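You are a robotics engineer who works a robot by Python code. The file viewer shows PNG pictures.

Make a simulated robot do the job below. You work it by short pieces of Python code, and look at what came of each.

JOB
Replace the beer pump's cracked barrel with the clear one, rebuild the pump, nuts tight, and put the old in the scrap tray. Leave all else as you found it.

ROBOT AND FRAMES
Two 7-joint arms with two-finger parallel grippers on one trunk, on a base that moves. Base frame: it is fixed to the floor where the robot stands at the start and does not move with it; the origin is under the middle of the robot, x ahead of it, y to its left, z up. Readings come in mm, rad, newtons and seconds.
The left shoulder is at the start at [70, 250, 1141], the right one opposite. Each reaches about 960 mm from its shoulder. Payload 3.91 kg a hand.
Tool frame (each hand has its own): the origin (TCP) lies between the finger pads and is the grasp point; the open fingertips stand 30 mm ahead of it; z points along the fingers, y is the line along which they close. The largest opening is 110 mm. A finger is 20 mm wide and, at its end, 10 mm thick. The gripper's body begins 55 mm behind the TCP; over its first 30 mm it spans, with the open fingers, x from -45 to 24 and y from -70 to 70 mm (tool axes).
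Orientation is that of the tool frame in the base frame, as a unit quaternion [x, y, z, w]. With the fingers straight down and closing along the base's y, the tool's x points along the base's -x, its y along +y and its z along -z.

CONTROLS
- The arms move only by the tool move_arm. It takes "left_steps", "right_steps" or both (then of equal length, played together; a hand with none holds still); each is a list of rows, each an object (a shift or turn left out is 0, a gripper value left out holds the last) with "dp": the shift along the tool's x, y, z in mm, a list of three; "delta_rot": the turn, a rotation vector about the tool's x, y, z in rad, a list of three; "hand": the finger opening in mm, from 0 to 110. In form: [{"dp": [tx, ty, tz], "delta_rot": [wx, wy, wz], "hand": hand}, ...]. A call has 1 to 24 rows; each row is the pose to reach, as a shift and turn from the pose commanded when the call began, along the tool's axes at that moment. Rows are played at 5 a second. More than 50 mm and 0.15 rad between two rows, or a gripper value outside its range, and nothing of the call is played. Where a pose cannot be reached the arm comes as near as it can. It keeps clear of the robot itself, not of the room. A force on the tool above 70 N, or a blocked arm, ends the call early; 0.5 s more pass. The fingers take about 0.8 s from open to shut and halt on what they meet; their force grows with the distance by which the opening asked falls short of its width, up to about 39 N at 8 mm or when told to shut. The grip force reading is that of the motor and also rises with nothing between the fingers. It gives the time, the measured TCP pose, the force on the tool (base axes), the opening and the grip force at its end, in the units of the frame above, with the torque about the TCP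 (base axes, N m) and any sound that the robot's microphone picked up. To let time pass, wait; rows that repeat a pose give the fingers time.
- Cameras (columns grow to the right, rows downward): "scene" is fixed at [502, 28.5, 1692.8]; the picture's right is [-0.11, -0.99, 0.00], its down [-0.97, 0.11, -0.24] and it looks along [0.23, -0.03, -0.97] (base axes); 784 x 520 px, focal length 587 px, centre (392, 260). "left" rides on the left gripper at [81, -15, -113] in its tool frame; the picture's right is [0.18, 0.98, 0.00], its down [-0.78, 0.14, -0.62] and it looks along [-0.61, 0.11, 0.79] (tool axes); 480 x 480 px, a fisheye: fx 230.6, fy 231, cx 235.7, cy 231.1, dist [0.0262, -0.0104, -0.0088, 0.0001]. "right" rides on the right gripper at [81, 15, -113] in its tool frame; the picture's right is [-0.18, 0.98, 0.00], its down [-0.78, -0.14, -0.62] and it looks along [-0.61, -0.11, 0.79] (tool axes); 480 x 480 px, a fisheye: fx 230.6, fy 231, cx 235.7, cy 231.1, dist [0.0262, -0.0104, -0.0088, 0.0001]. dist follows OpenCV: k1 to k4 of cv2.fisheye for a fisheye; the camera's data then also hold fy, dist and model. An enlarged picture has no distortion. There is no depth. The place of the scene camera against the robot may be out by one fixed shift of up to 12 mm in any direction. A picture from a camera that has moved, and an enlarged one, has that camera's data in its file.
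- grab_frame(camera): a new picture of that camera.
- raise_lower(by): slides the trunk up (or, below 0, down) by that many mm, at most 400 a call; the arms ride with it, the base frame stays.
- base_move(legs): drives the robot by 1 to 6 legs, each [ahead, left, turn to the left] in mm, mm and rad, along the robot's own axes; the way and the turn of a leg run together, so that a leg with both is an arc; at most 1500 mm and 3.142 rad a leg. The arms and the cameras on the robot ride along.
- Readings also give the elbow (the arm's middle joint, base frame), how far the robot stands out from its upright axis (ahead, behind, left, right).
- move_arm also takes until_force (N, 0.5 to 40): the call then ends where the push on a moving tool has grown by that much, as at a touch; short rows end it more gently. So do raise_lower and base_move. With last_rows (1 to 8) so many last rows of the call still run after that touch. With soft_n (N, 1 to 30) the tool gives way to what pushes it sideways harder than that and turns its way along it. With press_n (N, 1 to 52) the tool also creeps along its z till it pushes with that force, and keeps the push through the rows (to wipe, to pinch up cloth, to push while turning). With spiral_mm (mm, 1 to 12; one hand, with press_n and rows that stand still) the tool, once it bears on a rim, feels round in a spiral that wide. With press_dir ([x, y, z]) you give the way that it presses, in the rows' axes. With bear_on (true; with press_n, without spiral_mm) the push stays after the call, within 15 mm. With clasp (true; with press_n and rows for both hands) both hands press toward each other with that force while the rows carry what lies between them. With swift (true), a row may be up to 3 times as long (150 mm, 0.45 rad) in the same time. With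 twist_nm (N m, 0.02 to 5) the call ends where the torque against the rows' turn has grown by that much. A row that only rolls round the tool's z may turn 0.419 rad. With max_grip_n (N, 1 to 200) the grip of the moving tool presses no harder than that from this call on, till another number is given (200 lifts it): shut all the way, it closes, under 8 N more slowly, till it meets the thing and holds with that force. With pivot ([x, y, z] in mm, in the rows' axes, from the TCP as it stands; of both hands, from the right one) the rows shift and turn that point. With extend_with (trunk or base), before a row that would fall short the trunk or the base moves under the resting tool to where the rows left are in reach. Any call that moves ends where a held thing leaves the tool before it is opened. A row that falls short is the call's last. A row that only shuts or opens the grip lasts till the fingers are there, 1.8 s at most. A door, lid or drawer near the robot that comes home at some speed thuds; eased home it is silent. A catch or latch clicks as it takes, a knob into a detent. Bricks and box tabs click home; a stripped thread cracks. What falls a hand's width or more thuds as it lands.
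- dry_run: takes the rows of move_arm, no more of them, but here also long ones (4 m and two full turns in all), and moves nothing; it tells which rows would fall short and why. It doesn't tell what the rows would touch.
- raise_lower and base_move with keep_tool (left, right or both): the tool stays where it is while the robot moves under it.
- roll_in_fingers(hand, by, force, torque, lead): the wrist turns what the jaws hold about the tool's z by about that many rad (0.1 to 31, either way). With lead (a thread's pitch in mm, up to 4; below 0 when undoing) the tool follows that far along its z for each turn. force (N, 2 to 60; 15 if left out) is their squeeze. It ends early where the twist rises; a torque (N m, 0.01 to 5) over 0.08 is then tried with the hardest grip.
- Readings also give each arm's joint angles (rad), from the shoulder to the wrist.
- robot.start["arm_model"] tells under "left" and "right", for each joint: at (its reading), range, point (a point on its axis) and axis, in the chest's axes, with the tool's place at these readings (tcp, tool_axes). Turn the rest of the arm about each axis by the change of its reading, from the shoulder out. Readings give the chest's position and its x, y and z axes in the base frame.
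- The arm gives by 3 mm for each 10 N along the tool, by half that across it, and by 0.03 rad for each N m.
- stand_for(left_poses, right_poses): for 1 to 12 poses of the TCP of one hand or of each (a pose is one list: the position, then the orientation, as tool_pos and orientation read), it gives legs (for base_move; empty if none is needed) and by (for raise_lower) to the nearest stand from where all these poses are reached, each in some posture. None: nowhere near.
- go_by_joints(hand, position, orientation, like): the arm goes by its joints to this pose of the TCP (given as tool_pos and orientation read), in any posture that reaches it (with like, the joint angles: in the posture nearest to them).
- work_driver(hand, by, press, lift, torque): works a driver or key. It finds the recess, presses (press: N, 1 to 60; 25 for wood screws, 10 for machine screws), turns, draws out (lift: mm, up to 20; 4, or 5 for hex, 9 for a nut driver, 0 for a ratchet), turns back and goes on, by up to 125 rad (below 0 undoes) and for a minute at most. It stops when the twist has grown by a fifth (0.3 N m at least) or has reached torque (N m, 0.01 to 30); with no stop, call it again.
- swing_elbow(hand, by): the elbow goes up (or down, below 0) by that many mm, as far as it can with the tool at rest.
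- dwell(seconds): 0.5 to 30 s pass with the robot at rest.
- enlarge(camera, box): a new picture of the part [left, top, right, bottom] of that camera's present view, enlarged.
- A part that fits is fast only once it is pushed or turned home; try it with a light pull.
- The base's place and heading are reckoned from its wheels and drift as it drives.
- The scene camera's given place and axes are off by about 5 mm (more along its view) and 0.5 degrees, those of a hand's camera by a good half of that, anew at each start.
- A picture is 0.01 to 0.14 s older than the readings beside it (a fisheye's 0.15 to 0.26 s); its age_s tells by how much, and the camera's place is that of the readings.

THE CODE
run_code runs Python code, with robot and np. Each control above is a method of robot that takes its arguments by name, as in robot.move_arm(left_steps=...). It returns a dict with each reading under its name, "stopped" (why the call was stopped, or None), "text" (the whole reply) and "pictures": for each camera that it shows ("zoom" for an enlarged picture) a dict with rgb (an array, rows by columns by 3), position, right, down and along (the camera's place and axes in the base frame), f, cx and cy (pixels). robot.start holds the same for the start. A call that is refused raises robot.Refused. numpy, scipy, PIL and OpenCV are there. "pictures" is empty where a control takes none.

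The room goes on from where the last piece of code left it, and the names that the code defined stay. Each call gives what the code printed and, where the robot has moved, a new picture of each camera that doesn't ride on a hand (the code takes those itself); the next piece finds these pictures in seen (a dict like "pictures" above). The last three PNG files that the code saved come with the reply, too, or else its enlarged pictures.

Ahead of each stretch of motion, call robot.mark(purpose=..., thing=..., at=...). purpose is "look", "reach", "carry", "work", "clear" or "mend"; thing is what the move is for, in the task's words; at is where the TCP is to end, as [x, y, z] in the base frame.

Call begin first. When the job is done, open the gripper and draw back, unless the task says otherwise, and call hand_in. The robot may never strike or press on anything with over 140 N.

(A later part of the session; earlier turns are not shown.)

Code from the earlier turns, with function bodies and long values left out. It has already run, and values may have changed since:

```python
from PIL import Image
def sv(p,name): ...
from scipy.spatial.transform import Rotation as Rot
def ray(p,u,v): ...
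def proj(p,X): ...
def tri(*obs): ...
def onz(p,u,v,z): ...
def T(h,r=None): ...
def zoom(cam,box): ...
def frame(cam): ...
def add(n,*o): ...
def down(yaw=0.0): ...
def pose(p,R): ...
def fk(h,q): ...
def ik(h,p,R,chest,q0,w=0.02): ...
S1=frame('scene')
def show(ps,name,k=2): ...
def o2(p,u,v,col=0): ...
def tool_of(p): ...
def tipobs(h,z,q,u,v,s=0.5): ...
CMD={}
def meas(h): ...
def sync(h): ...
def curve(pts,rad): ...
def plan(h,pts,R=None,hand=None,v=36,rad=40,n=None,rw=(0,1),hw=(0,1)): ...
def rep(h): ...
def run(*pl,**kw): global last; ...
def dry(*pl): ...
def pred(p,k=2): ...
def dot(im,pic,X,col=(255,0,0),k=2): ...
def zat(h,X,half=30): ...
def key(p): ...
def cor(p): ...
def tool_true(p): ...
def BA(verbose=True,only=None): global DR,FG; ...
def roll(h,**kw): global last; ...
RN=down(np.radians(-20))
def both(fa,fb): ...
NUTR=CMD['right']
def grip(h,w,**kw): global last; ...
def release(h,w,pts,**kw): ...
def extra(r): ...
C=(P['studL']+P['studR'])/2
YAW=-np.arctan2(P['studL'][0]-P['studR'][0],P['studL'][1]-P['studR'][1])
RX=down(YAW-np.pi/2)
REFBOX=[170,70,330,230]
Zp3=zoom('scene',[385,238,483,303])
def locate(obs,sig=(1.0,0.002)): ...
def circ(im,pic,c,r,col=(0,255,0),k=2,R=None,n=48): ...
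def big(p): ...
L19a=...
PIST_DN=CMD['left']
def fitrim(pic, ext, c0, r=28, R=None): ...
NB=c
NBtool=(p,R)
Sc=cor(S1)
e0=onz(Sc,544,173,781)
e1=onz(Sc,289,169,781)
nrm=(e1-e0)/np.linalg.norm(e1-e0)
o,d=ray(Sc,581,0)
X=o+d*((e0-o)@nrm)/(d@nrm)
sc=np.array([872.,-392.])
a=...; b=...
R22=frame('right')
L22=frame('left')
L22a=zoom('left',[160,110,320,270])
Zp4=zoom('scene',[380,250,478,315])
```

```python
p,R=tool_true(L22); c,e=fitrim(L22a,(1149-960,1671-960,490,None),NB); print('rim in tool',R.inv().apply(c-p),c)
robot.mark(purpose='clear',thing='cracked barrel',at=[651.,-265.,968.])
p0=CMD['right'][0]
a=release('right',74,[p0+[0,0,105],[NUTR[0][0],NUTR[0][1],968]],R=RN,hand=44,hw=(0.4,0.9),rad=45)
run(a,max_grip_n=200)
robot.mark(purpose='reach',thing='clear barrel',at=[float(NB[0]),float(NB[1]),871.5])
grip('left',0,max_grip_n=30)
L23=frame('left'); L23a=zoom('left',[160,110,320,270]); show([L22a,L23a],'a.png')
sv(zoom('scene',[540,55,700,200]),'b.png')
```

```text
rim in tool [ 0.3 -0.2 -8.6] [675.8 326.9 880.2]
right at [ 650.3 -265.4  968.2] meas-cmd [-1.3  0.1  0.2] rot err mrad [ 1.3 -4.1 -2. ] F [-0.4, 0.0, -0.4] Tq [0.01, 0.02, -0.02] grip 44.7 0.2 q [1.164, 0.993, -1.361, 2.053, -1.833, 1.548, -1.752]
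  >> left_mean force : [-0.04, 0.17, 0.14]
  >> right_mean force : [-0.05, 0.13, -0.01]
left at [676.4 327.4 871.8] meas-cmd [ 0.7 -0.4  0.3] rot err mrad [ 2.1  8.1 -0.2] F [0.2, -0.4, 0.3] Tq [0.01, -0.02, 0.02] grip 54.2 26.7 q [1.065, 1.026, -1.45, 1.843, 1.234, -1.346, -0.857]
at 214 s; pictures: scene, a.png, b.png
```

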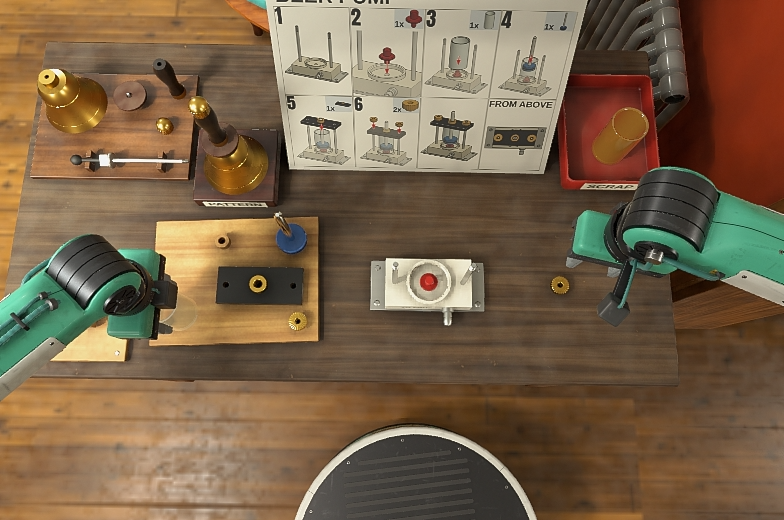

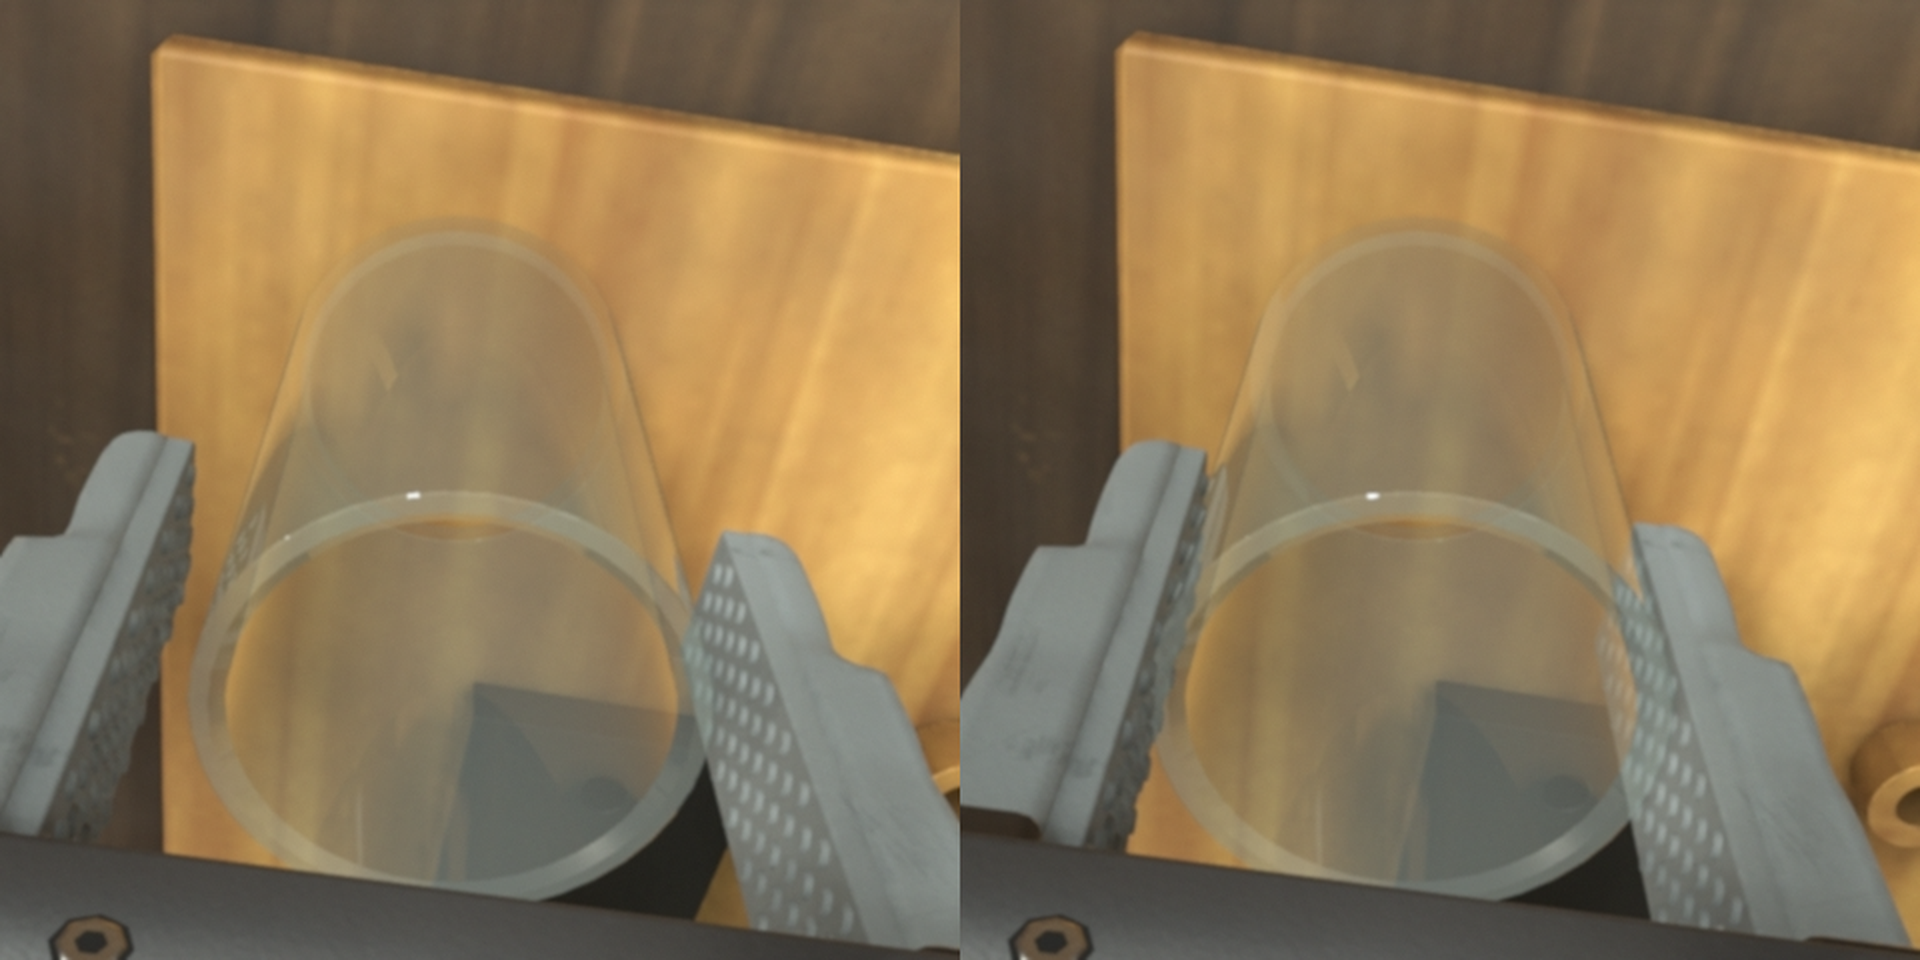

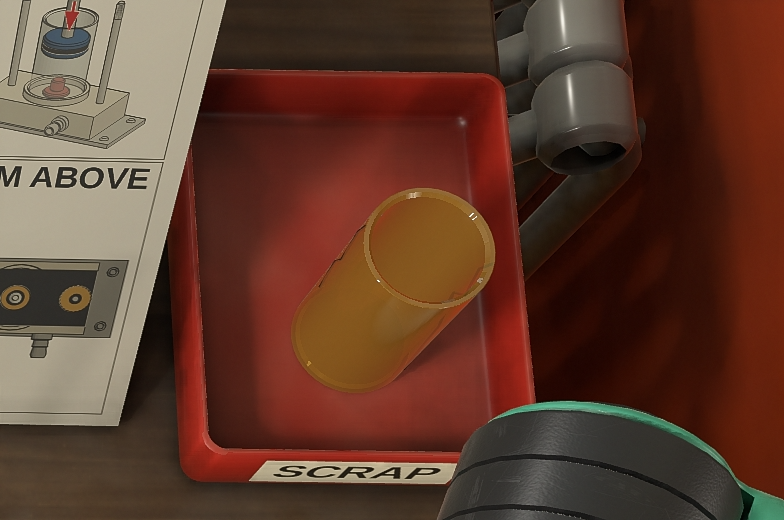

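```python
CMD['left']=(CMD['left'][0],Rot.from_rotvec([0.002,0.005,0])*RX)
robot.mark(purpose='carry',thing='clear barrel to the beer pump',at=[float(C[0]),float(C[1]),895.])
p0=CMD['left'][0]
pl=plan('left',[[p0[0],p0[1],1030],[C[0],C[1],1050],[C[0],C[1],915]],RX,rad=[110,42],v=42); print(len(pl['rows']),pl['ps'][-11:-3])
run(pl)
L24=frame('left'); L24a=zoom('left',REFBOX); R24=zat('right',[676,-60,830],40); show([L24a,R24],'a.png'); print(pred(L24a)); print(pred(R24))
Zp5=zoom('scene',[380,250,478,315]); show([Zp5],'b.png',1.5)
```

```text
22 [[ 675.7   93.9 1042.1]
 [ 675.7   53.4 1044.2]
 [ 675.6   12.8 1046.2]
 [ 675.6  -27.8 1047.6]
 [ 675.6  -57.5 1025.6]
 [ 675.6  -59.9  992. ]
 [ 675.6  -59.9  964.3]
 [ 675.6  -59.9  942.7]]
left at [676.7 -61.2 914.6] meas-cmd [ 1.  -1.3 -0.4] rot err mrad [ 3.5  1.7 -0.8] F [0.0, -0.1, -1.5] Tq [-0.04, -0.03, 0.02] grip 54.0 26.2 q [1.203, 0.182, -1.525, 1.595, 1.206, -1.56, -0.29]
{'studL': [493.0, 534.0], 'plNL': [185.0, 241.0], 'plFL': [824.0, 378.0], 'bpNR': [186.0, 871.0], 'scNL': [309.0, 82.0], 'scNR': [229.0, 849.0], 'plNLb': [206.0, 228.0], 'scFL': [622.0, 155.0], 'scFR': [436.0, 888.0], 'blkNL': [233.0, 171.0], 'blkNR': [180.0, 860.0]}
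{'studR': [356.0, 900.0], 'rod': [865.0, 804.0], 'plNR': [251.0, 786.0], 'plFL': [837.0, 798.0], 'bpNL': [488.0, 527.0], 'scNL': [454.0, 583.0], 'bdNR': [951.0, 72.0], 'bdFR': [619.0, 871.0], 'plNLb': [959.0, 467.0], 'scFL': [405.0, 766.0], 'scFR': [16.0, 925.0], 'blkNL': [492.0, 549.0], 'blkNR': [60.0, 751.0]}
at 220 s; pictures: scene, a.png, b.png
```

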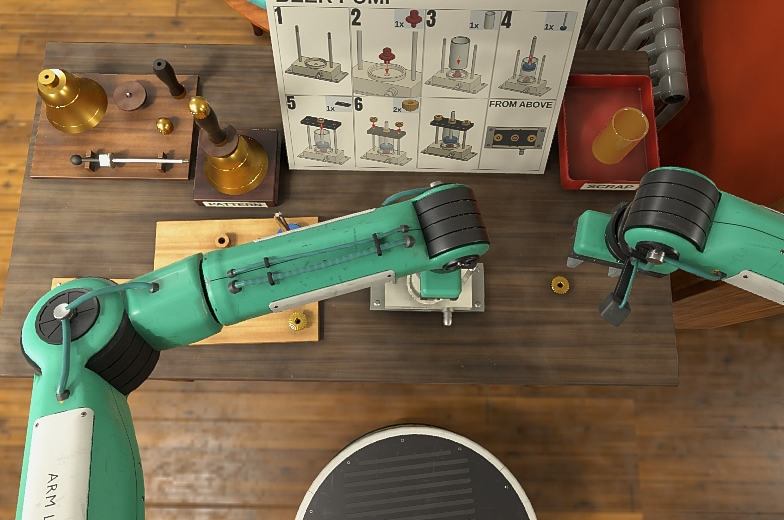

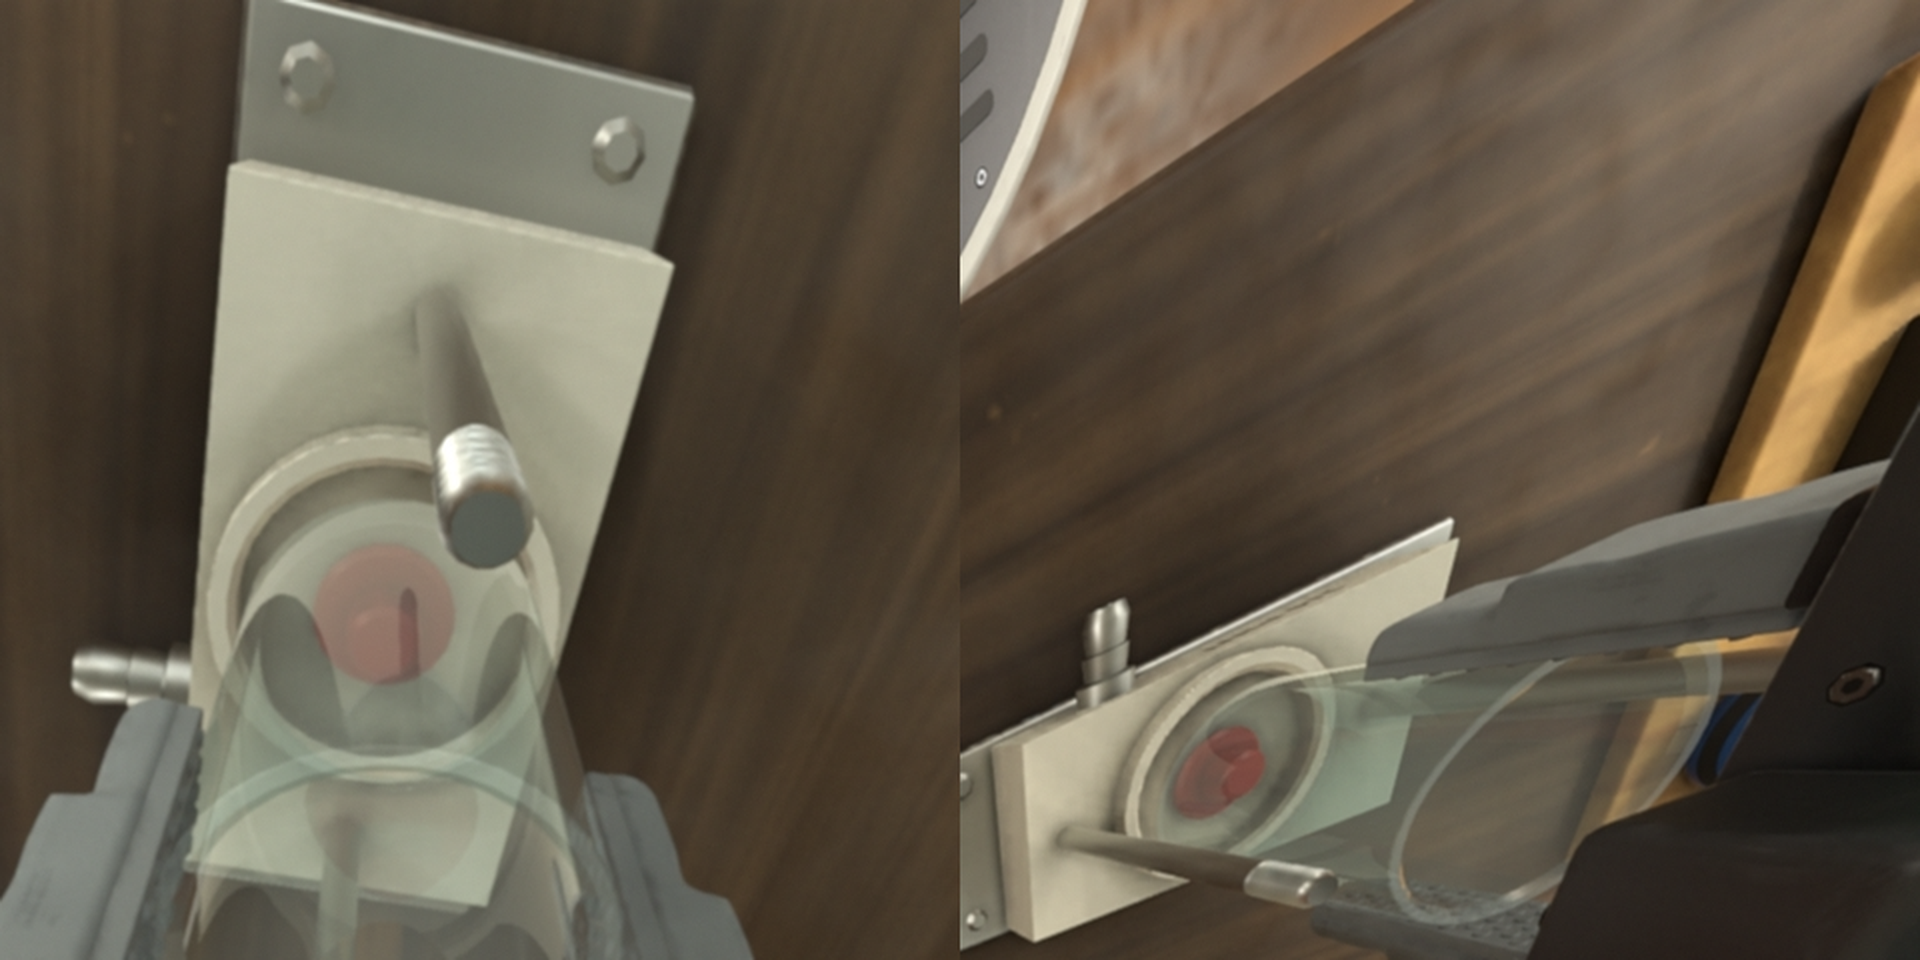

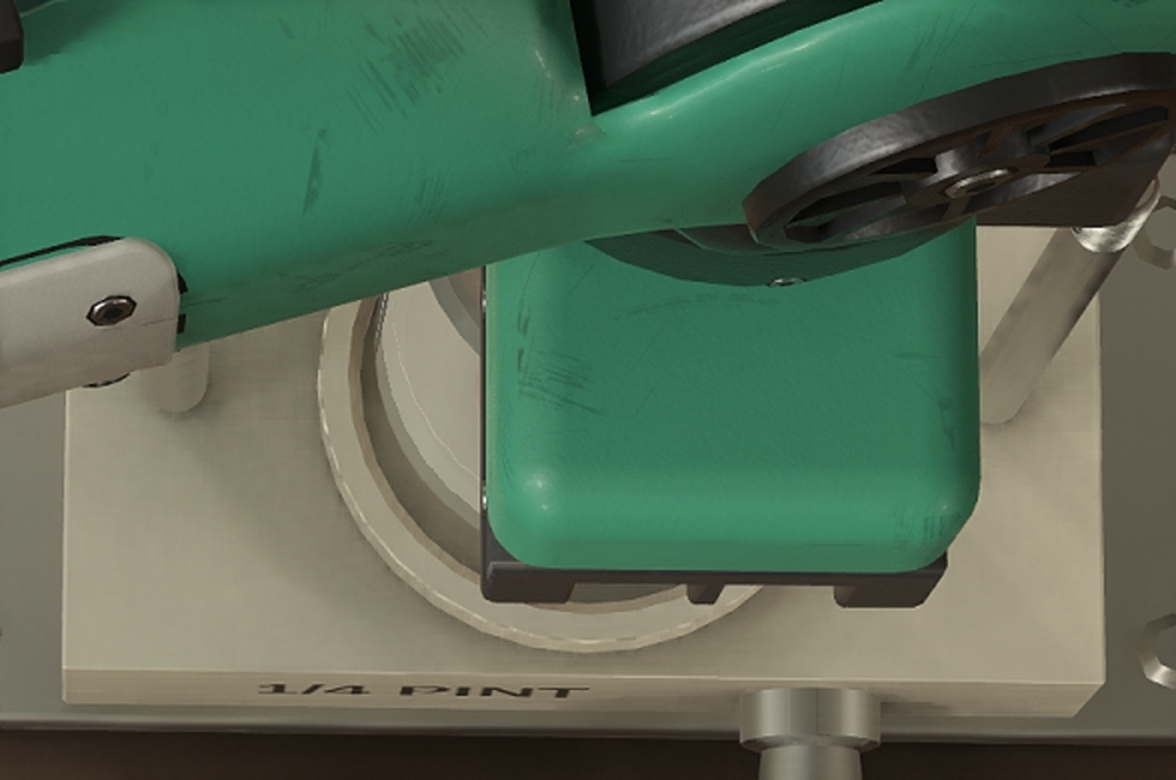

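```python
p,R=locate([('studL',o2(L24a,490,528)),('scNL',o2(L24a,305,78)),('scFL',o2(L24a,619,151)),('blkNL',o2(L24a,230,167)),('blkNR',o2(L24a,183,859))])
print(p,1000*(R*RX.inv()).as_rotvec())
bot=p+R.apply([0.3,0,81.3]); print('bottom',bot,'C',C)
print('ring from scene',onz(cor(Zp4),784/2,511/2,821),'valve',onz(cor(Zp4),781/2,511/2,816))
L24b=zat('left',[676,-60,828],40); im=big(L24b)
circ(im,L24b,bot,28); circ(im,L24b,[C[0],C[1],821],30.1,(255,0,0))
im2=big(R24); locate([('studR',o2(R24,1321,889,1)),('bpNL',o2(R24,1453,518,1)),('blkNL',o2(R24,1459,538,1)),('blkNR',o2(R24,1024,744,1)),('scFR',o2(R24,978,919,1))])
circ(im2,R24,bot,28); circ(im2,R24,[C[0],C[1],821],30.1,(255,0,0))
Image.fromarray(np.hstack([im,im2])).save('a.png')
im=big(Zp5); circ(im,Zp5,bot,28,n=96); Image.fromarray(im).save('b.png')
```

```text
locate [ 0.3 -0.3  0.2] [-0.4 -0.4 -1.6] res [0.1 0.6 0.4 0.5 1.5]
[676.3 -62.4 914.8] [ 2.7  1.7 -2.3]
bottom [676.2 -61.9 833.5] C [675.6 -59.9 935.8]
ring from scene [674.8 -59.7 821. ] valve [675.8 -59.9 816. ]
locate [ 1.1 -0.9  0.2] [-1.  -1.  -0.8] res [0.7 0.  0.2 0.6 0.6]
at 220 s; pictures: a.png, b.png
```

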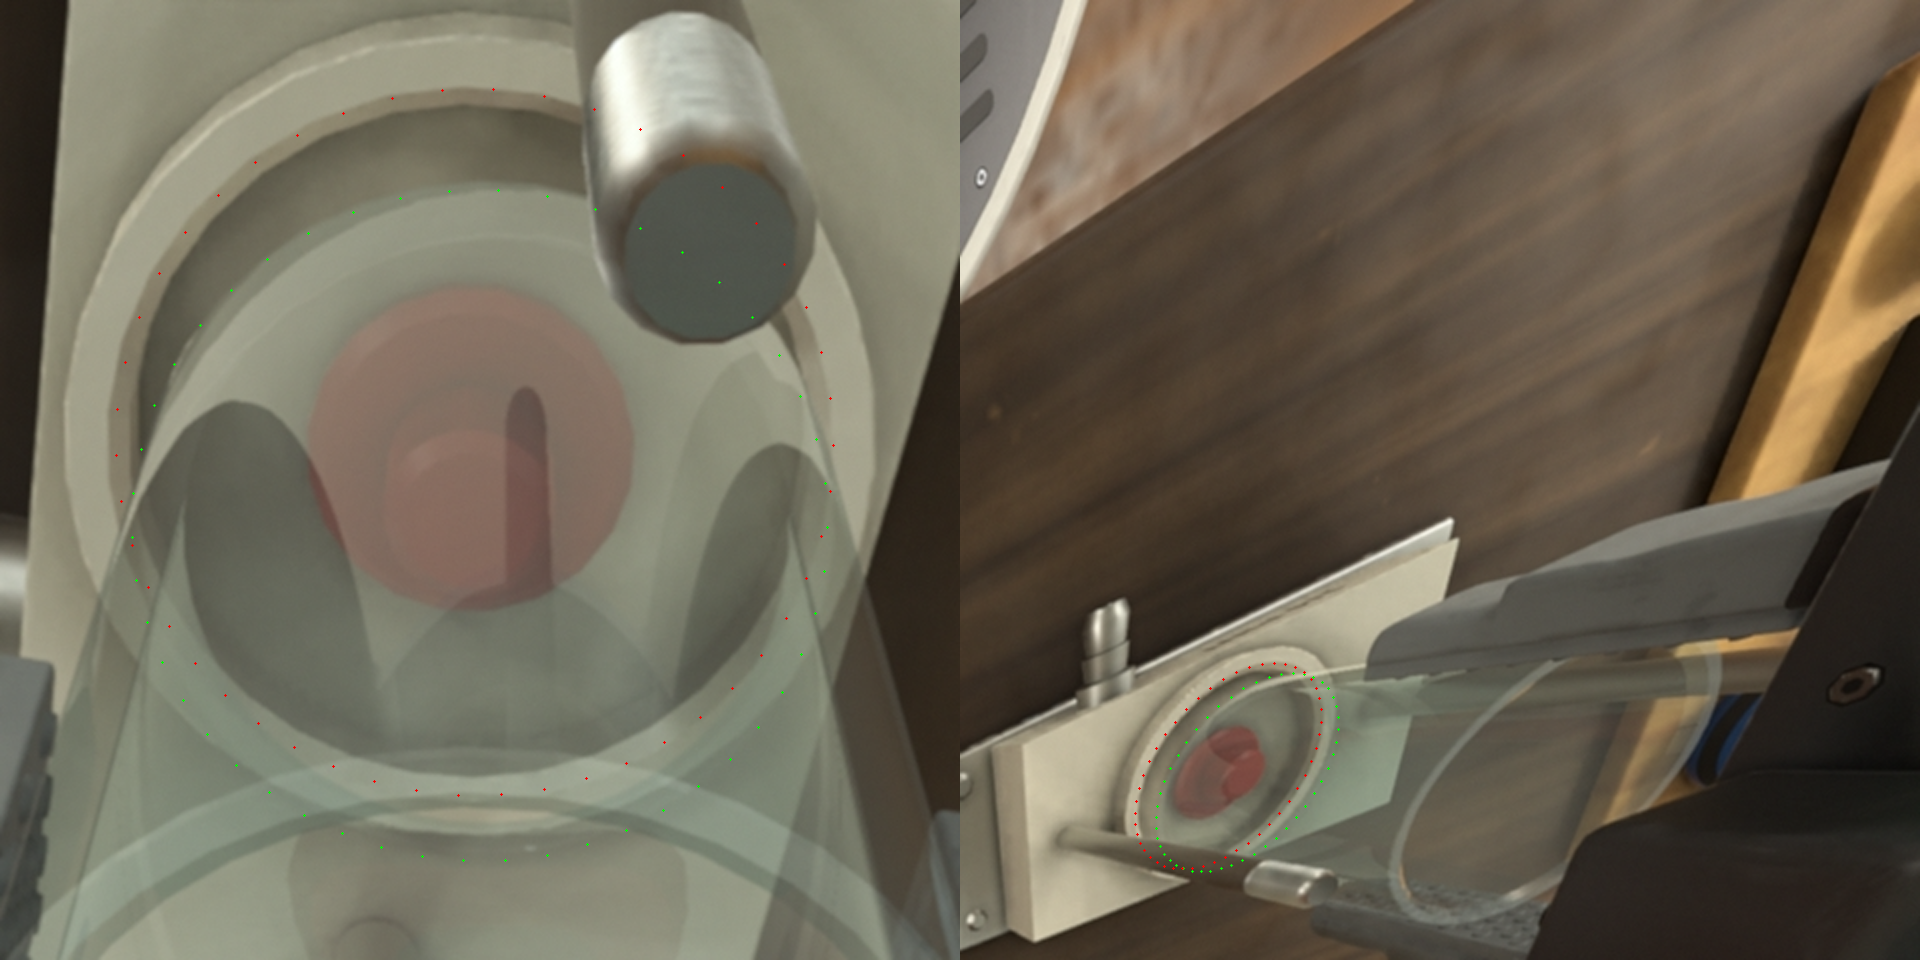

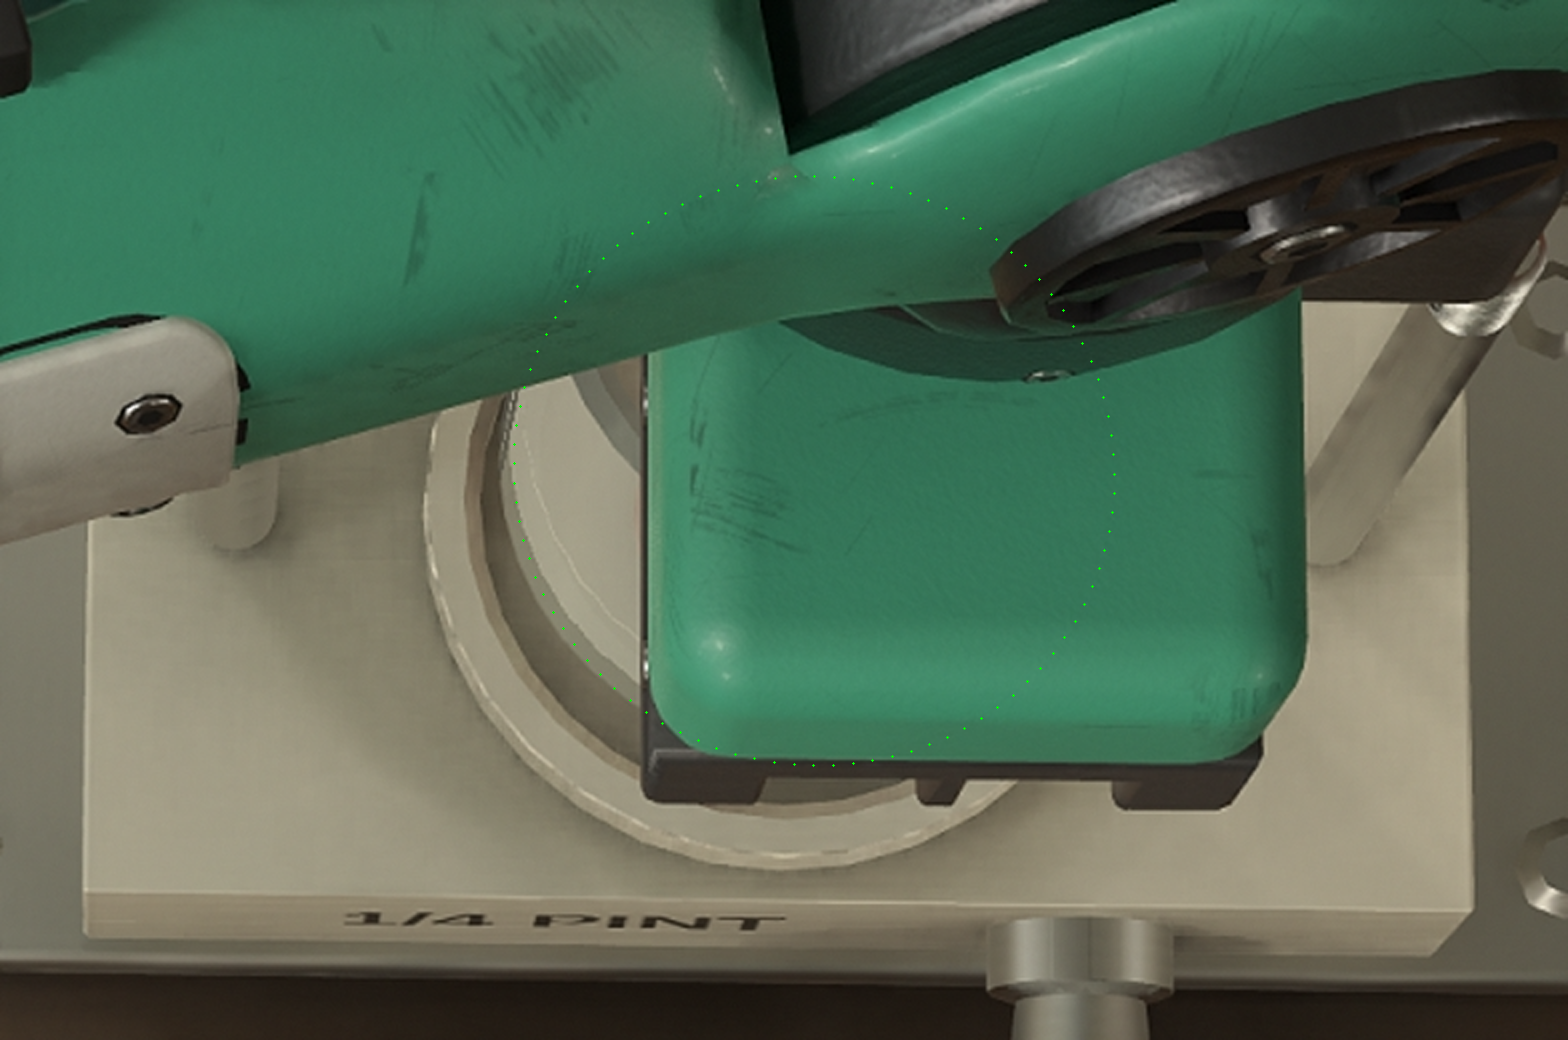

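```python
CMD['left']=(p,R); t=p+[-0.8,1.5,0]
run(plan('left',[[t[0],t[1],906],[t[0],t[1],888]],v=3,rad=3),until_force=10)
L25=frame('left'); L25a=zoom('left',REFBOX); R25=zat('right',[676,-60,830],40); show([L25a,R25],'a.png')
L25b=zat('left',[676,-60,820],42); show([L25b],'b.png')
```

```text
STOPPED stopped in row 12 (left hand): the force on the tool changed by as much as was asked; the commanded pose now lies on the row's line, as far along as the tool got
left at [675.9 -59.5 895.9] meas-cmd [0. 0. 0.] rot err mrad [0. 0. 0.] F [0.3, -0.5, 0.0] Tq [-0.01, 0.02, 0.02] grip 54.0 26.5 q [1.189, 0.183, -1.552, 1.578, 1.197, -1.525, -0.298]
at 222 s; pictures: scene, a.png, b.png
```

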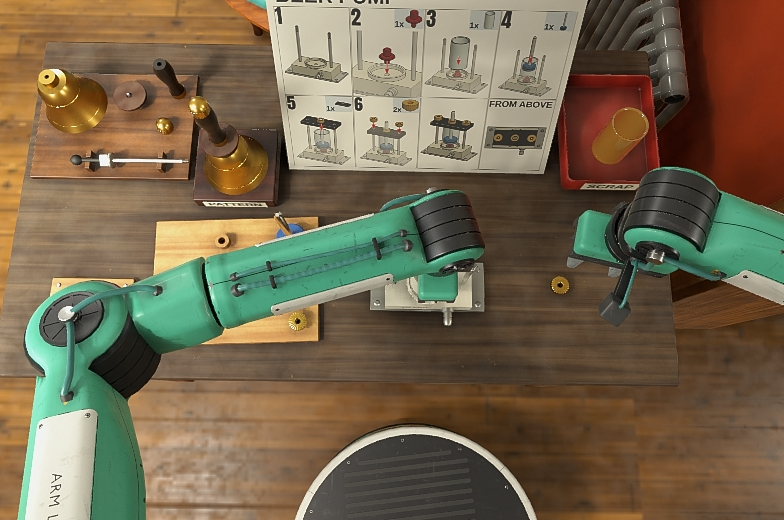

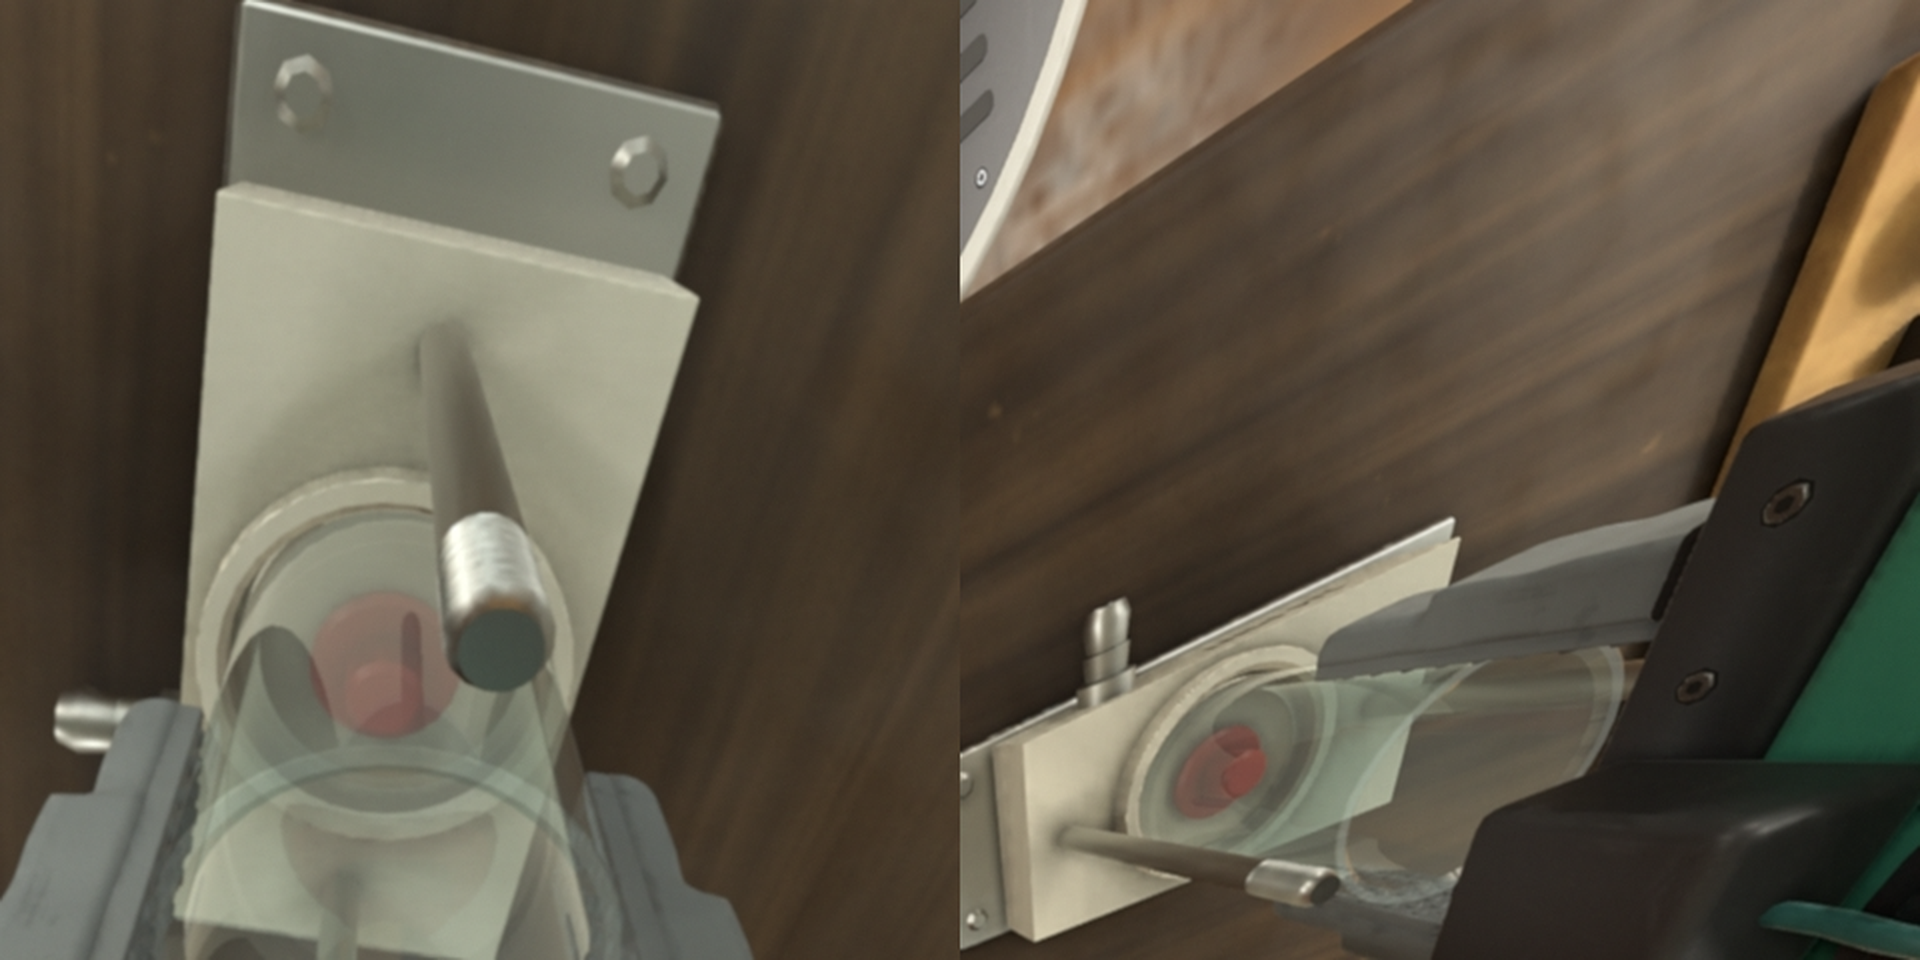

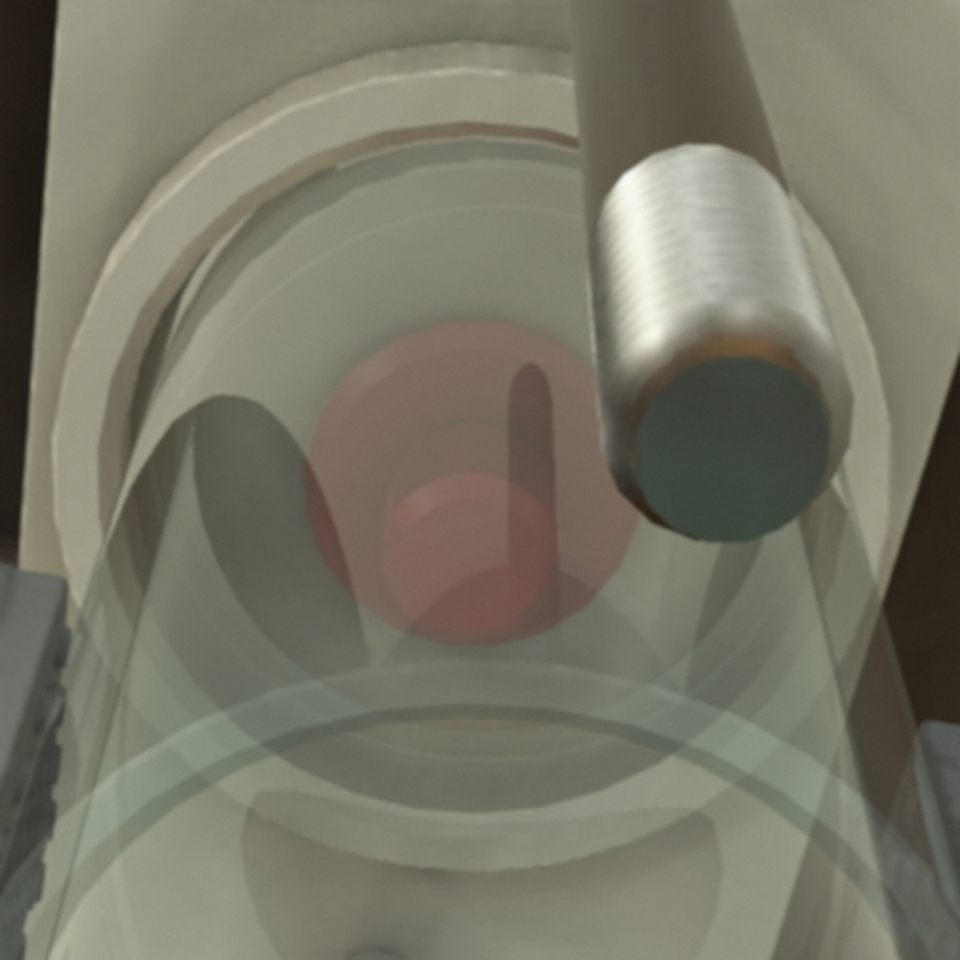

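```python
p0=CMD['left'][0]; pd=PIST_DN[0]
robot.mark(purpose='reach',thing='piston of the beer pump',at=[float(pd[0]),float(pd[1]),906.])
pl=release('left',72,[[p0[0],p0[1],990],[pd[0],pd[1]-1,980],[pd[0],pd[1]-1,922]],R=RX,hand=34,hw=(0.3,0.7),rad=[40,40],rw=(0.2,0.8),v=40)
run(pl,max_grip_n=200)
L26=frame('left'); L26a=zoom('left',[160,110,320,270]); show([L26,L26a],'a.png')
Zp6=zoom('scene',[385,238,483,303]); show([Zp3,Zp6],'b.png',1.25)
```

```text
left at [772.4 146.2 921.4] meas-cmd [ 0.3  0.3 -0.6] rot err mrad [ 1.5 -2.2 -1.8] F [0.0, 0.6, 0.7] Tq [0.02, 0.0, -0.01] grip 34.3 0.1 q [1.23, 0.565, -1.461, 1.573, 1.278, -1.494, -0.696]
at 226 s; pictures: scene, a.png, b.png
```

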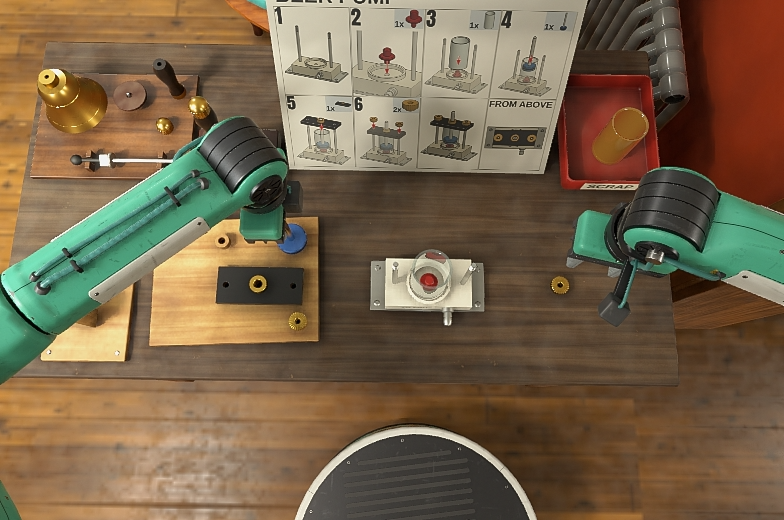

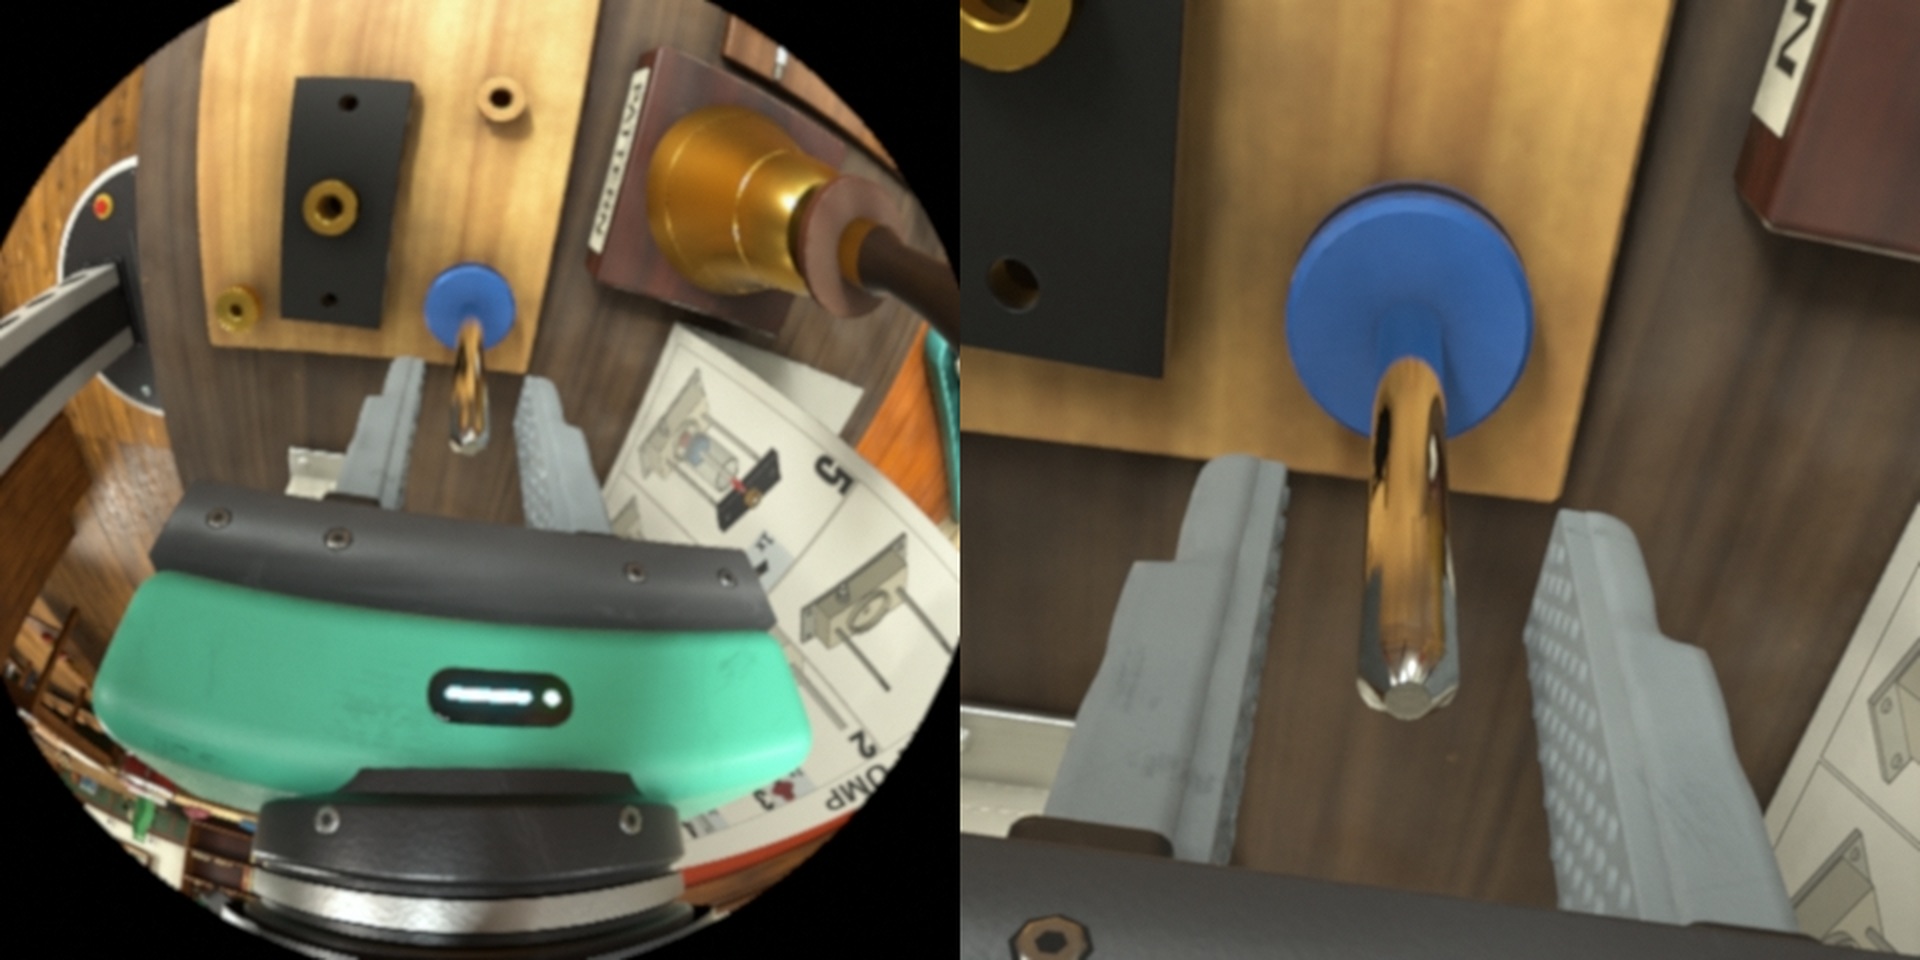

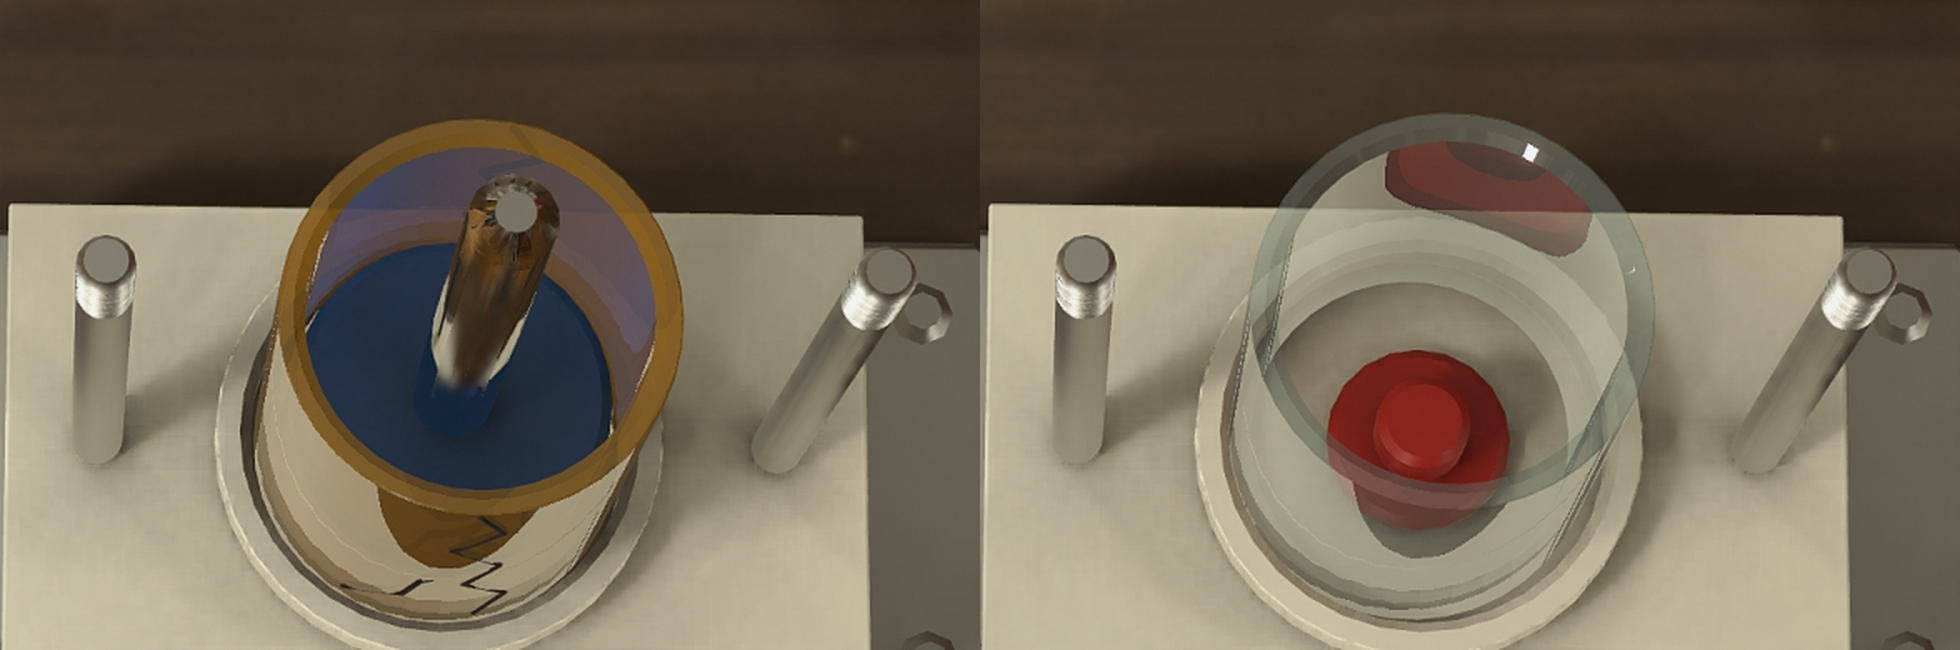

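```python
def intool(ob,zt):
    pic,u,v=ob; p,R=tool_true(pic); o,d=ray(cor(pic),u,v); o=R.inv().apply(o-p); d=R.inv().apply(d)
    return o+d*(zt-o[2])/d[2]
print('before',intool(o2(L19a,1409,797,1),-18.6)); d=intool(o2(L26a,1410,701,1),-3.2); print('now',d)
BC=onz(cor(Zp6),473/1.25,310.5/1.25,905); print('barrel centre',BC,'old',onz(cor(Zp3),480/1.25,316.5/1.25,905))
p,R=meas('left'); CMD['left']=(p,R); t=p+R.apply([d[0],d[1],0])
run(plan('left',[[t[0],t[1],906]],RX,hand=22,v=8))
grip('left',0)
L27a=zoom('left',[160,110,320,270]); show([L19a,L27a],'a.png')
```

```text
before [ -1.    0.  -18.6]
now [-0.2 -0.1 -3.2]
barrel centre [676.4 -59.  905. ] old [675.4 -59.9 905. ]
left at [773.  144.4 907.1] meas-cmd [ 0.7 -1.6  1.1] rot err mrad [ 0.5 -7.4 -2.2] F [0.4, -0.6, -0.9] Tq [0.02, 0.01, 0.0] grip 21.9 0.1 q [1.21, 0.559, -1.468, 1.559, 1.257, -1.471, -0.7]
  >> left_mean force : [0.04, 0.12, -0.13]
  >> right_mean force : [-0.06, 0.29, -0.35]
left at [771.6 145.5 906.8] meas-cmd [-0.8 -0.5  0.8] rot err mrad [ 2.  -6.1 -1.8] F [0.8, 1.0, 1.2] Tq [-0.02, 0.0, -0.02] grip 11.3 39.3 q [1.21, 0.56, -1.468, 1.562, 1.257, -1.473, -0.7]
at 227 s; pictures: scene, a.png
```

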